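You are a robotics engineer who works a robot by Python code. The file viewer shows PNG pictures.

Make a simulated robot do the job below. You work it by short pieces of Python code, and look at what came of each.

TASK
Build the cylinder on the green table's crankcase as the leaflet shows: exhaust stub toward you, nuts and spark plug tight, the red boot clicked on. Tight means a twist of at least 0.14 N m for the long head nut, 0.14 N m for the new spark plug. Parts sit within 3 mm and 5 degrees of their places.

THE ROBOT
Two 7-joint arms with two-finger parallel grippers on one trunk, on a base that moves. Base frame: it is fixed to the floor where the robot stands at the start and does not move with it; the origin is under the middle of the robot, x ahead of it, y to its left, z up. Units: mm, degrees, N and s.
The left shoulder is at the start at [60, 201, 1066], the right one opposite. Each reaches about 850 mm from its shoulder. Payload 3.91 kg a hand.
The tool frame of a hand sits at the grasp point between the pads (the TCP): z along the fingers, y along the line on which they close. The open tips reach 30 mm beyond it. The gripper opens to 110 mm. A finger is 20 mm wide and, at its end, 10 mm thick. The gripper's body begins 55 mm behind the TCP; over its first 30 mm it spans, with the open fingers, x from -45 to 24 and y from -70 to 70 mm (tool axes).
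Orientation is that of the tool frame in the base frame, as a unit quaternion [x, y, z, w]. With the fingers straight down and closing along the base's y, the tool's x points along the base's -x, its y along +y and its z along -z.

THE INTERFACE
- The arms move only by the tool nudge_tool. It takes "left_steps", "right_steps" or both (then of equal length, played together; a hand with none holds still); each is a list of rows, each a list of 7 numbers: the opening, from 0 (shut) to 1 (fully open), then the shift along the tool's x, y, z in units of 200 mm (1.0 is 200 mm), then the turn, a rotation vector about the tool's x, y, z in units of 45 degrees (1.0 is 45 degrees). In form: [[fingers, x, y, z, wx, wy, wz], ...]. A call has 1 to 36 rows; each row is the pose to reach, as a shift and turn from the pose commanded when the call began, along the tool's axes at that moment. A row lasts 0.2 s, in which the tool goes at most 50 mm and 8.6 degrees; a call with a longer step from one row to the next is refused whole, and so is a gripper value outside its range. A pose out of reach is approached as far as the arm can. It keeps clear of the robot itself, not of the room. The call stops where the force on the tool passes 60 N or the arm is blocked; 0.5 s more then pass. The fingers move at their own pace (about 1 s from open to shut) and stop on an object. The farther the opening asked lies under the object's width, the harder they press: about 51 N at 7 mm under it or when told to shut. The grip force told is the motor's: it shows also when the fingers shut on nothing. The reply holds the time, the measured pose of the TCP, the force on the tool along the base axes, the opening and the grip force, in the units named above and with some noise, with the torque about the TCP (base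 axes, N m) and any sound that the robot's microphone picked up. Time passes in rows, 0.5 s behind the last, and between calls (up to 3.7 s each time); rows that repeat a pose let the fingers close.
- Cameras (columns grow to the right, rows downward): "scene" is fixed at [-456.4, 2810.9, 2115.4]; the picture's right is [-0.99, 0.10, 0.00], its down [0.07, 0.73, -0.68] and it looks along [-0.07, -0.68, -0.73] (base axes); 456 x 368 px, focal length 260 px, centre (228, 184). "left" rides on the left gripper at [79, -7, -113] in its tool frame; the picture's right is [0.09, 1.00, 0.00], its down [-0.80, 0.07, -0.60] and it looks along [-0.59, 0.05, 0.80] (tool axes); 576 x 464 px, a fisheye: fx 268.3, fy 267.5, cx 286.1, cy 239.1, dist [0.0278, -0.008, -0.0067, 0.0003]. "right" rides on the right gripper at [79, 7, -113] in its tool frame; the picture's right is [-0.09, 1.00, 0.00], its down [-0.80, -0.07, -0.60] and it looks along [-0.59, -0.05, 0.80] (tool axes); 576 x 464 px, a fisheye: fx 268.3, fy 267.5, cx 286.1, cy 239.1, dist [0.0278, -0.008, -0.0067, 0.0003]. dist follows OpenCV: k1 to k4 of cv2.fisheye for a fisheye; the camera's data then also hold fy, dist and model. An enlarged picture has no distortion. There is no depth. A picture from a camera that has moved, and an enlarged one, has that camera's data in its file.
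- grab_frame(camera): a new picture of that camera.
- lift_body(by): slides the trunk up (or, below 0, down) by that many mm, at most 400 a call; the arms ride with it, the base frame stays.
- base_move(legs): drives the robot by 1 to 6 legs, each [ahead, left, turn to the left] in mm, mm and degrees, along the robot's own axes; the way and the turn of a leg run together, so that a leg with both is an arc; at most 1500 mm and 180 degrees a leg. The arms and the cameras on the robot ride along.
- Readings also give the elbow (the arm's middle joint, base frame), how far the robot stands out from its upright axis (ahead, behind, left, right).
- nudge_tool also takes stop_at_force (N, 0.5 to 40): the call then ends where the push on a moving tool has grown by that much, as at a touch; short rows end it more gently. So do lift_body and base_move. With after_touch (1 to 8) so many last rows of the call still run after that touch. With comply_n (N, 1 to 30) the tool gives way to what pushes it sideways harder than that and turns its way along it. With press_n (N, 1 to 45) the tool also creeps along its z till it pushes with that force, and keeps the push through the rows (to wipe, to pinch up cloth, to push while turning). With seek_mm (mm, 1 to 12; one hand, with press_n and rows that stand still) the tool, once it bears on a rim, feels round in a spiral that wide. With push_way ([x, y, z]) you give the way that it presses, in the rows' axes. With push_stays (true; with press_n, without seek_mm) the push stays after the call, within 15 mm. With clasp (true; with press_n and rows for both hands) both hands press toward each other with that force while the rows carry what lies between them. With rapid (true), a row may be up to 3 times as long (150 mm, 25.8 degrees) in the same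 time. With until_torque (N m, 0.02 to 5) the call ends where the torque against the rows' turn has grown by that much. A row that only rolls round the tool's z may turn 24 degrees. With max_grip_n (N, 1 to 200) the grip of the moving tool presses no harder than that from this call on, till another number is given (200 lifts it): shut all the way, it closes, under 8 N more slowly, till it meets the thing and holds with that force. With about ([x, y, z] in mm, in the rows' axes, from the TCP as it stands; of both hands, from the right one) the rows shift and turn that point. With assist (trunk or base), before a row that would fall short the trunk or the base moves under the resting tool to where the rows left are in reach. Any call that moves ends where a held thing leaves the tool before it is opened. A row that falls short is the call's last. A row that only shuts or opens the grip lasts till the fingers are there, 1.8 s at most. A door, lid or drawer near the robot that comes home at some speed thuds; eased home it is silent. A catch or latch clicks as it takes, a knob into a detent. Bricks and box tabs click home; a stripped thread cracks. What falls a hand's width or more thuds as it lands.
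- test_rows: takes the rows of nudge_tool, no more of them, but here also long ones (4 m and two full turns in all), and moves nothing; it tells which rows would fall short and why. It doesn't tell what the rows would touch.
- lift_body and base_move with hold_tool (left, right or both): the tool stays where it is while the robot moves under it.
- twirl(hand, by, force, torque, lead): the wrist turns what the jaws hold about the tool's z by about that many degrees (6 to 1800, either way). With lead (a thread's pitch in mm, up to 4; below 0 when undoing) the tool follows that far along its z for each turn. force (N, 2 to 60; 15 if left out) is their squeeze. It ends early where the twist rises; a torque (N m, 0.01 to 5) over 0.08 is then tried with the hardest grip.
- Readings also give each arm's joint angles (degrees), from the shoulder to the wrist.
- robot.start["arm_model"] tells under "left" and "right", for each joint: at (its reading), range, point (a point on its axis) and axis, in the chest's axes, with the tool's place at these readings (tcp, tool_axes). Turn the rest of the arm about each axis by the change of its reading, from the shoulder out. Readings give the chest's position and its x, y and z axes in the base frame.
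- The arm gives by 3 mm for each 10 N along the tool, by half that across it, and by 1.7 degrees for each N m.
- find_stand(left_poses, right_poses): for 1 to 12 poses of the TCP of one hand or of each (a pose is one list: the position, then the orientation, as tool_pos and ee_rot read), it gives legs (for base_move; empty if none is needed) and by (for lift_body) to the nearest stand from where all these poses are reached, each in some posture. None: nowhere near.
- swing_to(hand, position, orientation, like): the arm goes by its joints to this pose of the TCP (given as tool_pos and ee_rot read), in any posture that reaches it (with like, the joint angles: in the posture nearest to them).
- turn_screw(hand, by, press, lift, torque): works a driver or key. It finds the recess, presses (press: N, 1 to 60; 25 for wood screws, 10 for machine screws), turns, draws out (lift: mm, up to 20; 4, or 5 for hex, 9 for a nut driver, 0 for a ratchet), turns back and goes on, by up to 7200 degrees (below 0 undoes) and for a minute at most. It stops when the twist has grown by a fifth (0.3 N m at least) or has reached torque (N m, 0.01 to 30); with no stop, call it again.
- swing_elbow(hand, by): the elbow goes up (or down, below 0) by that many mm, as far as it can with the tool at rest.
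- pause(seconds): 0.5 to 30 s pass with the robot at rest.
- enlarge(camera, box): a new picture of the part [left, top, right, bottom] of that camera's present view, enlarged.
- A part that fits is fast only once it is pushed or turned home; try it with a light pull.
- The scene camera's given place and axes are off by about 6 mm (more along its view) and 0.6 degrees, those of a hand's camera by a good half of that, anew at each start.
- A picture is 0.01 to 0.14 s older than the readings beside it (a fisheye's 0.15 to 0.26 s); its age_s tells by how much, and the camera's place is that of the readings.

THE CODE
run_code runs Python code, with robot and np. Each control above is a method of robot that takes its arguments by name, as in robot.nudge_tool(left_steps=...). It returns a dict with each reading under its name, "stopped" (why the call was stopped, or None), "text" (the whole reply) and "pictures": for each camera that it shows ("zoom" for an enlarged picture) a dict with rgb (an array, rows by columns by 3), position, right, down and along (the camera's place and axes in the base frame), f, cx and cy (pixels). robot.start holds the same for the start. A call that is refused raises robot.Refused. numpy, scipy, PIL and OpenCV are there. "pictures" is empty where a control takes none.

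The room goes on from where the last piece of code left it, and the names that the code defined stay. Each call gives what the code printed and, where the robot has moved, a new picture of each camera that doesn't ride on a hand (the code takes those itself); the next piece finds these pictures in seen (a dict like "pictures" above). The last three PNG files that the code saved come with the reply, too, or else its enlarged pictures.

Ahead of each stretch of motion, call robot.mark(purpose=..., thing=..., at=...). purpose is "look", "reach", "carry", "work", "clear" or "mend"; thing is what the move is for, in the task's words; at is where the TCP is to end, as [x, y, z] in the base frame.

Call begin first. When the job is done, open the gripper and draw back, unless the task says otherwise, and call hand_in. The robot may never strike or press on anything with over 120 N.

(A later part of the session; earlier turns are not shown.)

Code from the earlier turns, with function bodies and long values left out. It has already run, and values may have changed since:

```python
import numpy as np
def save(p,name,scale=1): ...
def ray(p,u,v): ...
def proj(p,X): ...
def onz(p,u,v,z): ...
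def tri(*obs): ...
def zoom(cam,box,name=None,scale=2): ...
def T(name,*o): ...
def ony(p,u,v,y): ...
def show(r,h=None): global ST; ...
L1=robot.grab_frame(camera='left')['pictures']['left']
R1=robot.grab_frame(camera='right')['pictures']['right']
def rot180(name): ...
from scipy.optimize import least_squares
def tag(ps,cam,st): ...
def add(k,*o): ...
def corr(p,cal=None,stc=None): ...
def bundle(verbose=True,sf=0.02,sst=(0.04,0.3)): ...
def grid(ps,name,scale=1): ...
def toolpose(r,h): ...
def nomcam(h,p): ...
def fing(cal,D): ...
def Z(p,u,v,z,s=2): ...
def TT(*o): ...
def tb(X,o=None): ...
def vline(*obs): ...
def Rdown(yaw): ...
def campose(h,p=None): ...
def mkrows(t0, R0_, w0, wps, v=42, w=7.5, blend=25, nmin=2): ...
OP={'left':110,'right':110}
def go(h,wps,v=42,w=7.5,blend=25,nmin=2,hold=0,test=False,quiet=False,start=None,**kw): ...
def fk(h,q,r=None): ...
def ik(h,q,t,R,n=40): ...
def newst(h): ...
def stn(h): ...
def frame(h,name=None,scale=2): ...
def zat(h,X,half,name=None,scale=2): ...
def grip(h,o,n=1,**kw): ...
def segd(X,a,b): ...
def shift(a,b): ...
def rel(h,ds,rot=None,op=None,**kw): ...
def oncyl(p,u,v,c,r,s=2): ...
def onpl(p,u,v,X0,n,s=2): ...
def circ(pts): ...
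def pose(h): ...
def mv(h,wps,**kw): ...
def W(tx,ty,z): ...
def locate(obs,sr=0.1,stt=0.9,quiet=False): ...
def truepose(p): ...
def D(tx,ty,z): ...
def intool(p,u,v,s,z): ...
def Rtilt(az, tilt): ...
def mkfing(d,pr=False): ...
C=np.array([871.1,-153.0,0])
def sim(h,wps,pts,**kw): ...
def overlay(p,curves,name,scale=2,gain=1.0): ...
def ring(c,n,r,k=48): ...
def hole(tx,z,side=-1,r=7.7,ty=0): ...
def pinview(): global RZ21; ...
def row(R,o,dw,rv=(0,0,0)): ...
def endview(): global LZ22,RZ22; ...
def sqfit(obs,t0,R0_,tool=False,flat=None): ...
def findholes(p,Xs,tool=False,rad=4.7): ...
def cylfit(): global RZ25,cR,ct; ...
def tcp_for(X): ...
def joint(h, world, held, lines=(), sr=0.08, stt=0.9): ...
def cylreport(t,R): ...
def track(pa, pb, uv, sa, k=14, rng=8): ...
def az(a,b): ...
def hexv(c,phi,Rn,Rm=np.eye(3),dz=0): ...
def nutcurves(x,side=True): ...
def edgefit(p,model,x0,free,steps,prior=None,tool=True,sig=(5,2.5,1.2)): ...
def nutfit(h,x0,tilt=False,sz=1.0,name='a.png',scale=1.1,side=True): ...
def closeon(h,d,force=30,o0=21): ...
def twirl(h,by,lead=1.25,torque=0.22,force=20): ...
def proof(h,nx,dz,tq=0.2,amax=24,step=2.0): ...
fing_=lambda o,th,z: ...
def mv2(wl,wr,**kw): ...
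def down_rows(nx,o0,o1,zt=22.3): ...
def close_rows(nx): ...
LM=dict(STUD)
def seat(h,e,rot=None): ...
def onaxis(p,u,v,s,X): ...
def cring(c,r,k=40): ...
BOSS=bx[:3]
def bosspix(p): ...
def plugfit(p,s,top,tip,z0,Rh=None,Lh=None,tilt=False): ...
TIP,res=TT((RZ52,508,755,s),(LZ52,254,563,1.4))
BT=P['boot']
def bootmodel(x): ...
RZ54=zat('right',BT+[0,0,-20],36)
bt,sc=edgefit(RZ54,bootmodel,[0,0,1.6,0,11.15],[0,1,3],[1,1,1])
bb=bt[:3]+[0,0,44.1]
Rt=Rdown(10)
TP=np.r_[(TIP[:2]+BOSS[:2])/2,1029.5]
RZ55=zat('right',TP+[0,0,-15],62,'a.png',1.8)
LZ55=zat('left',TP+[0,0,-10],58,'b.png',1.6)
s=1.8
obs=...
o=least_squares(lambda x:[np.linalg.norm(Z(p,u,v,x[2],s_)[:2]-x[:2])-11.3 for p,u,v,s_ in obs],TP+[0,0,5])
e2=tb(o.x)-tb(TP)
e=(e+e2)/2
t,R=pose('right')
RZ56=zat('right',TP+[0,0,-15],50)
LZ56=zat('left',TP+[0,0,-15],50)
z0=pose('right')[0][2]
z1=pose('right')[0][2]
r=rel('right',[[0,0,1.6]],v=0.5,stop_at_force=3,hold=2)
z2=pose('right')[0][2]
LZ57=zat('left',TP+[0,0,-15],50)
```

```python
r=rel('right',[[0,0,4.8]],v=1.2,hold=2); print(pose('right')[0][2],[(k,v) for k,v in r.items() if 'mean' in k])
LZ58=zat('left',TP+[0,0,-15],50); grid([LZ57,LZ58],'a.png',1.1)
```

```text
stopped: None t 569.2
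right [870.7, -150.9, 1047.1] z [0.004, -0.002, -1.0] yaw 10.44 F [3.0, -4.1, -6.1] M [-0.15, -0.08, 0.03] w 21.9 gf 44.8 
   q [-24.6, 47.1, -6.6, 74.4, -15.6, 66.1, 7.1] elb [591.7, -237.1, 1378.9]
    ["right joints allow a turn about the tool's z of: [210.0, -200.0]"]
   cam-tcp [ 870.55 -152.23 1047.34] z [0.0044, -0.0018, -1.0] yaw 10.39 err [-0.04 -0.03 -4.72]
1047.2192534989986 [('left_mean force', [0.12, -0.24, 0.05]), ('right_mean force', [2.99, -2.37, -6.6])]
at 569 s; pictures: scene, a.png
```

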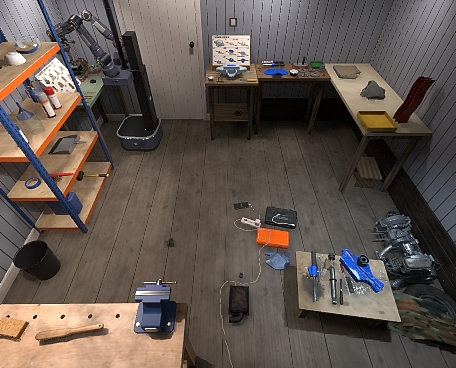

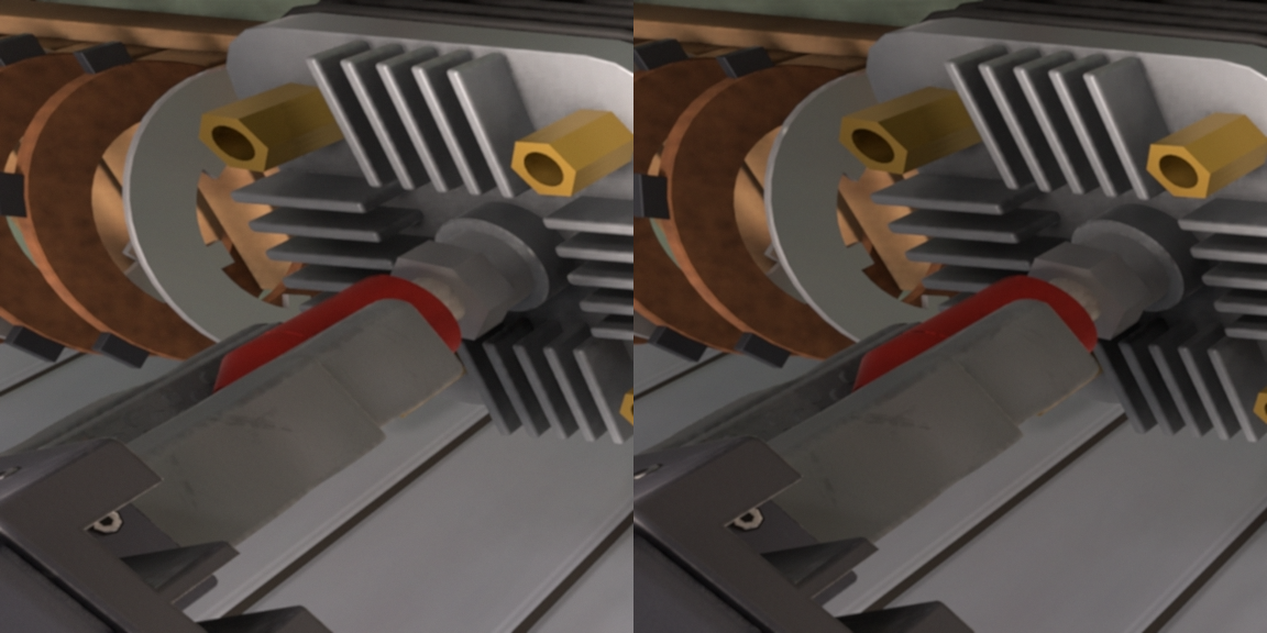

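```python
robot.mark(purpose='clear',thing='red boot',at=[730,-290,1190])
t,R=pose('right')
r=robot.nudge_tool(right_steps=[row(R,0,[0,0,-2.5]),row(R,0,[0,0,-2.5]),row(R,44,[0,0,-2.5])]); OP['right']=44; show(r,'right')
t,R=pose('right')
r=mv('right',[(t+[0,0,55],None,60),([730,-290,1190],Rdown(10),110)],v=34,blend=14)
RZ59=zat('right',C+[0,0,940],115,'a.png',1.7); LZ59=zat('left',C+[0,0,950],110,'b.png',1.5); SZ8=zoom('scene',[66,48,120,104],'c.png',2.4)
```

```text
stopped: None t 570.4
right [869.0, -151.0, 1047.8] z [0.004, -0.004, -1.0] yaw 9.98 F [0.7, 0.0, -0.4] M [0.0, 0.0, 0.0] w 43.9 gf 0.0 
   q [-24.7, 47.0, -6.6, 74.4, -15.5, 66.2, 7.5] elb [592.7, -237.3, 1375.8]
    ["right joints allow a turn about the tool's z of: [210.0, -200.0]"]
stopped: None t 573.4
right [731.3, -290.4, 1191.7] z [0.002, 0.004, -1.0] yaw 10.33 F [-0.5, -0.2, -0.3] M [-0.01, 0.06, 0.04] w 109.8 gf 0.0 
   q [-19.7, 12.7, -9.0, 90.8, -17.7, 80.8, -5.7] elb [420.8, -318.2, 1445.8]
    ["right joints allow a turn about the tool's z of: [180.0, -170.0]"]
   cam-tcp [ 733.41 -291.46 1190.3 ] z [-0.0003, 0.0036, -1.0] yaw 10.44 err [ 3.41 -1.46  0.3 ]
at 573 s; pictures: scene, a.png, b.png, c.png
```

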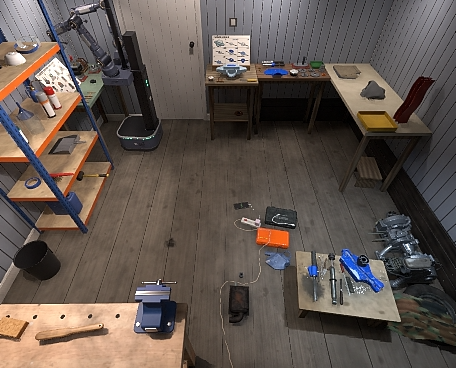

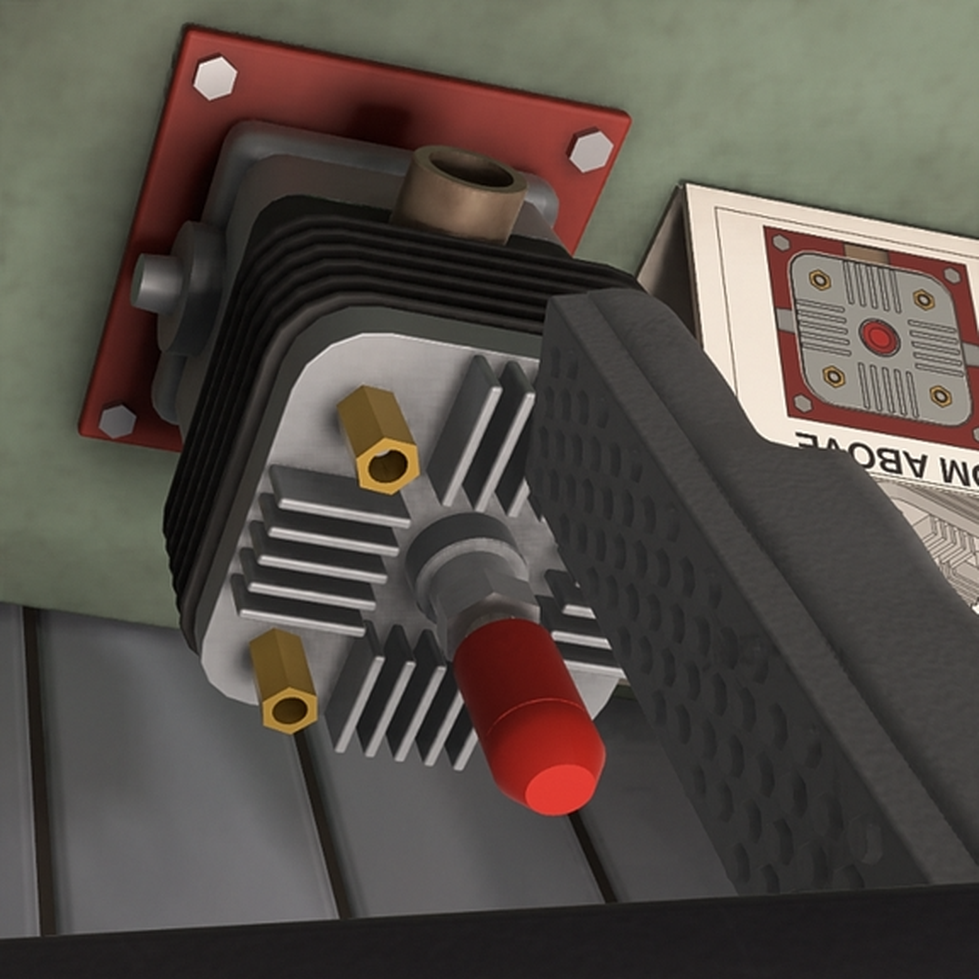

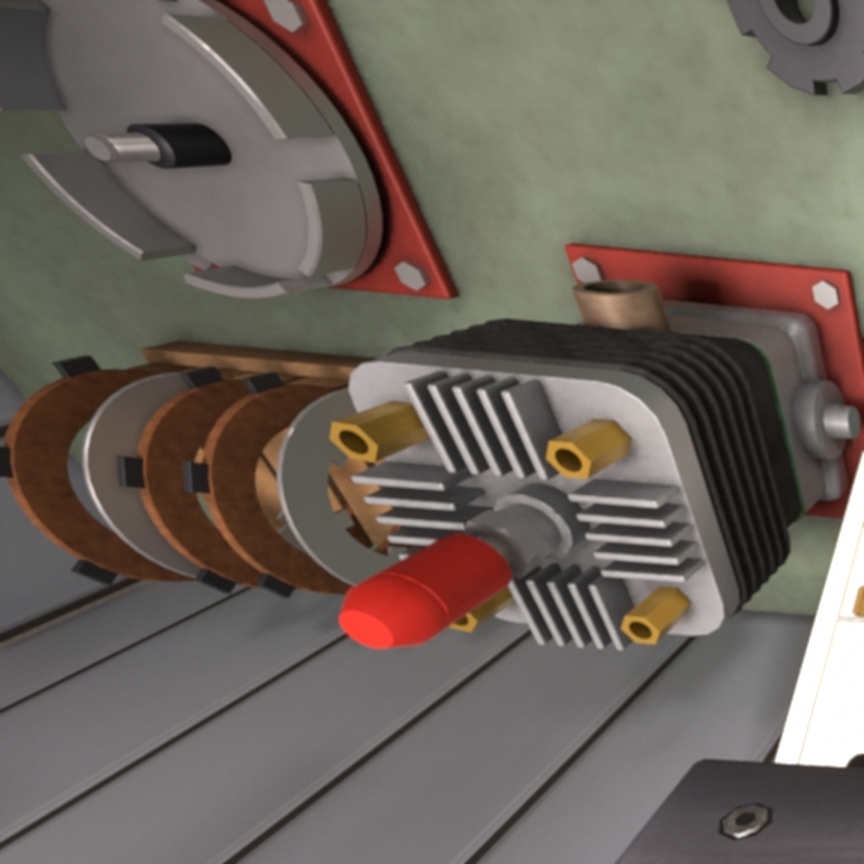

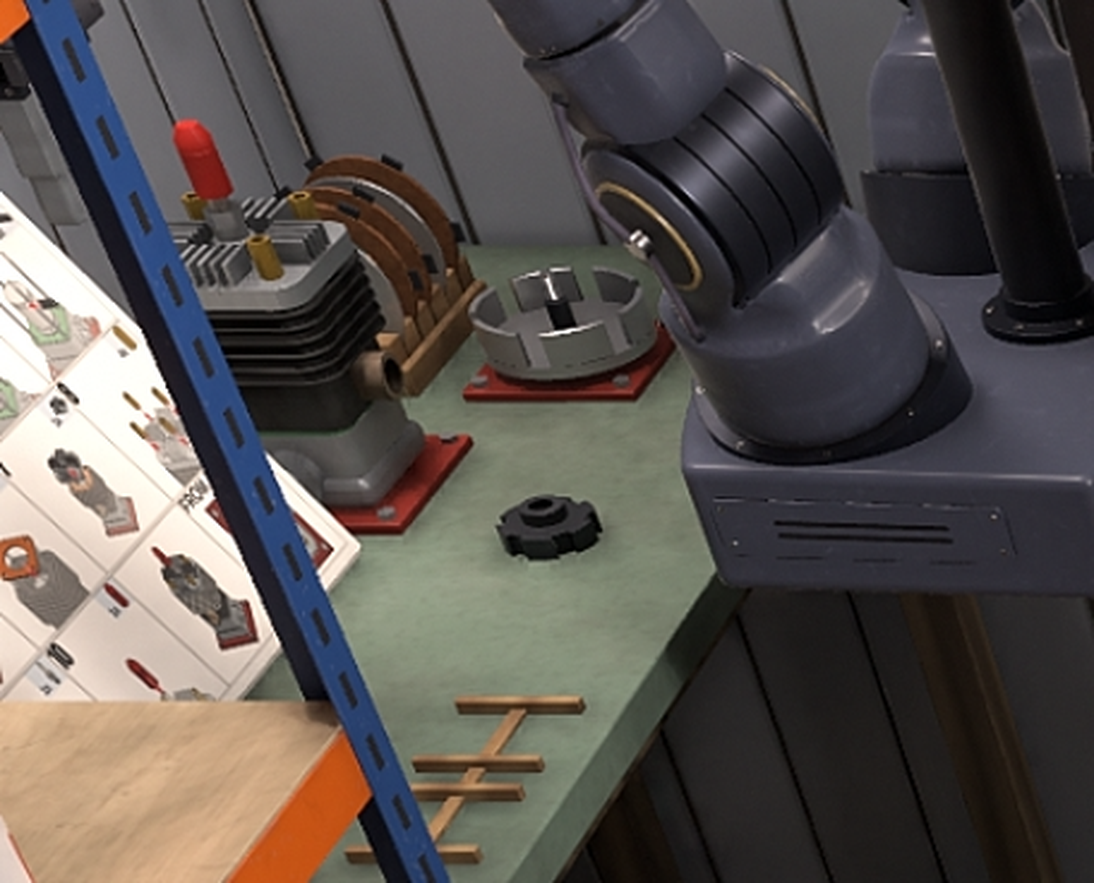

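```python
a=frame('right'); b=frame('left'); grid([R1,a,L1,b],'a.png',1.3)
print('boot top',tb(TT((RZ59,559,790,1.7),(LZ59,368,627,1.5))[0]))
```

```text
boot top [  -0.39   -0.14 1046.1 ]
at 573 s; pictures: a.png
```

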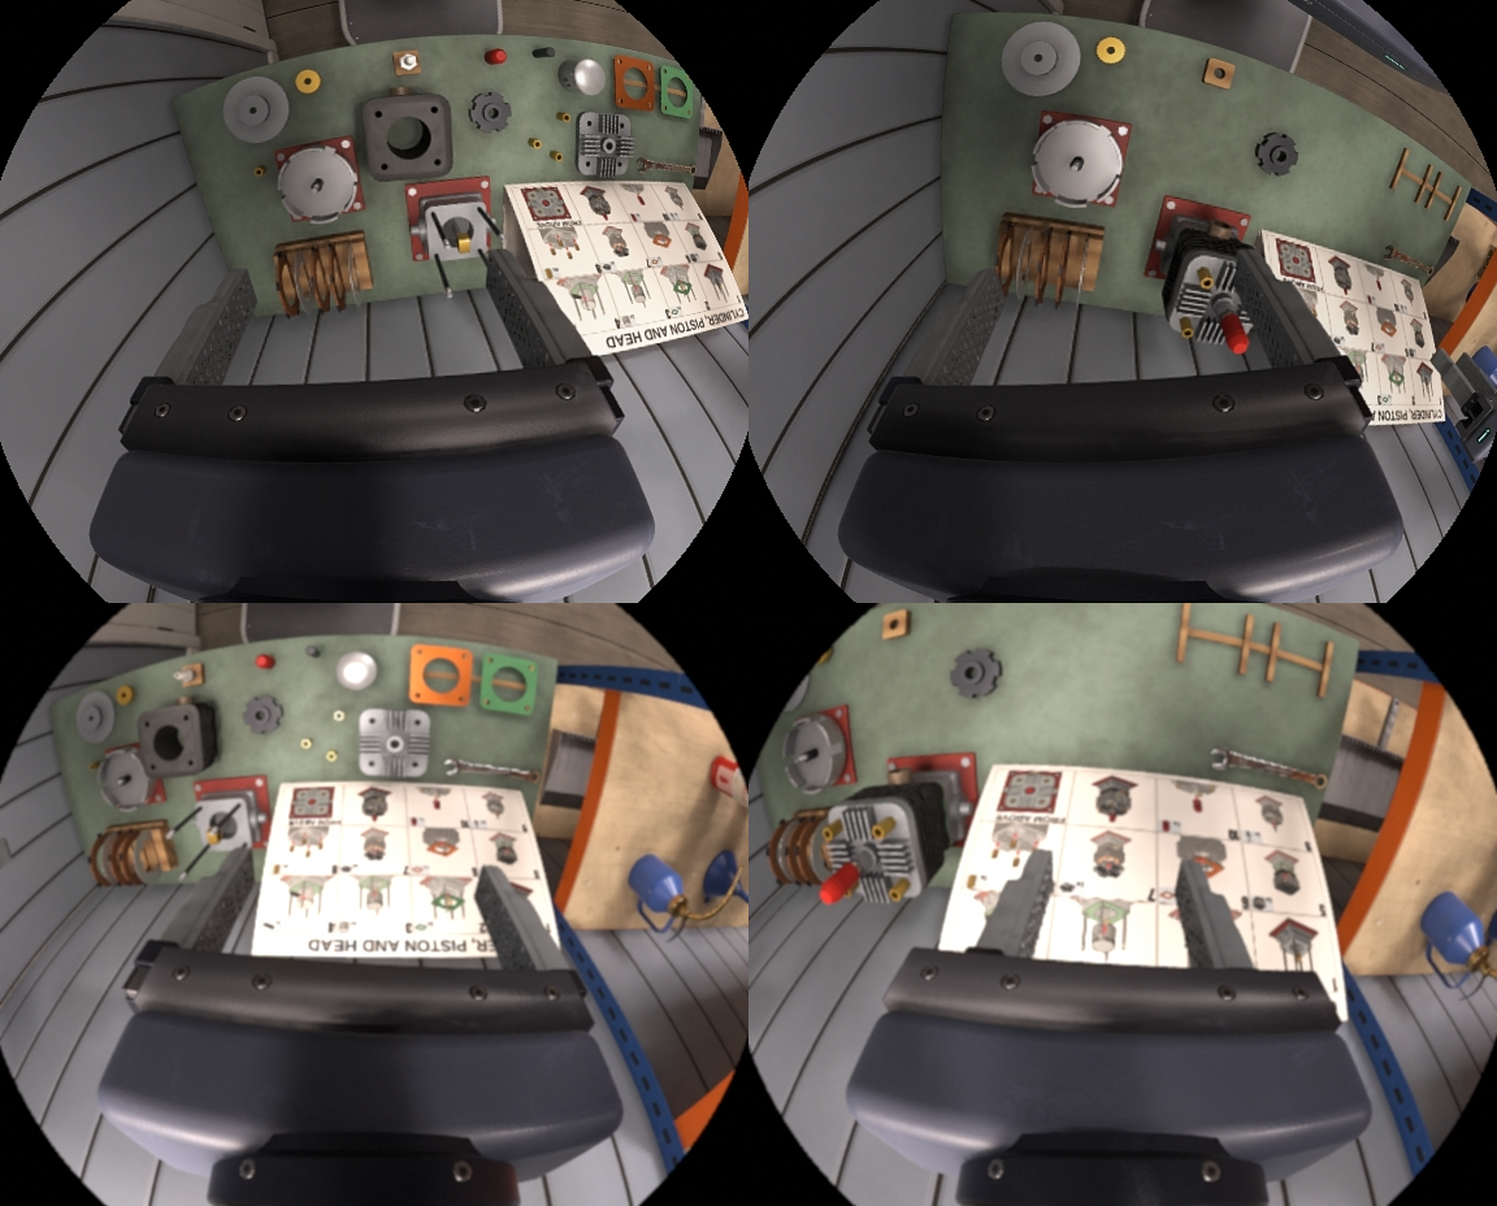

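Request:
hand_in()

```text
Handed in.
```

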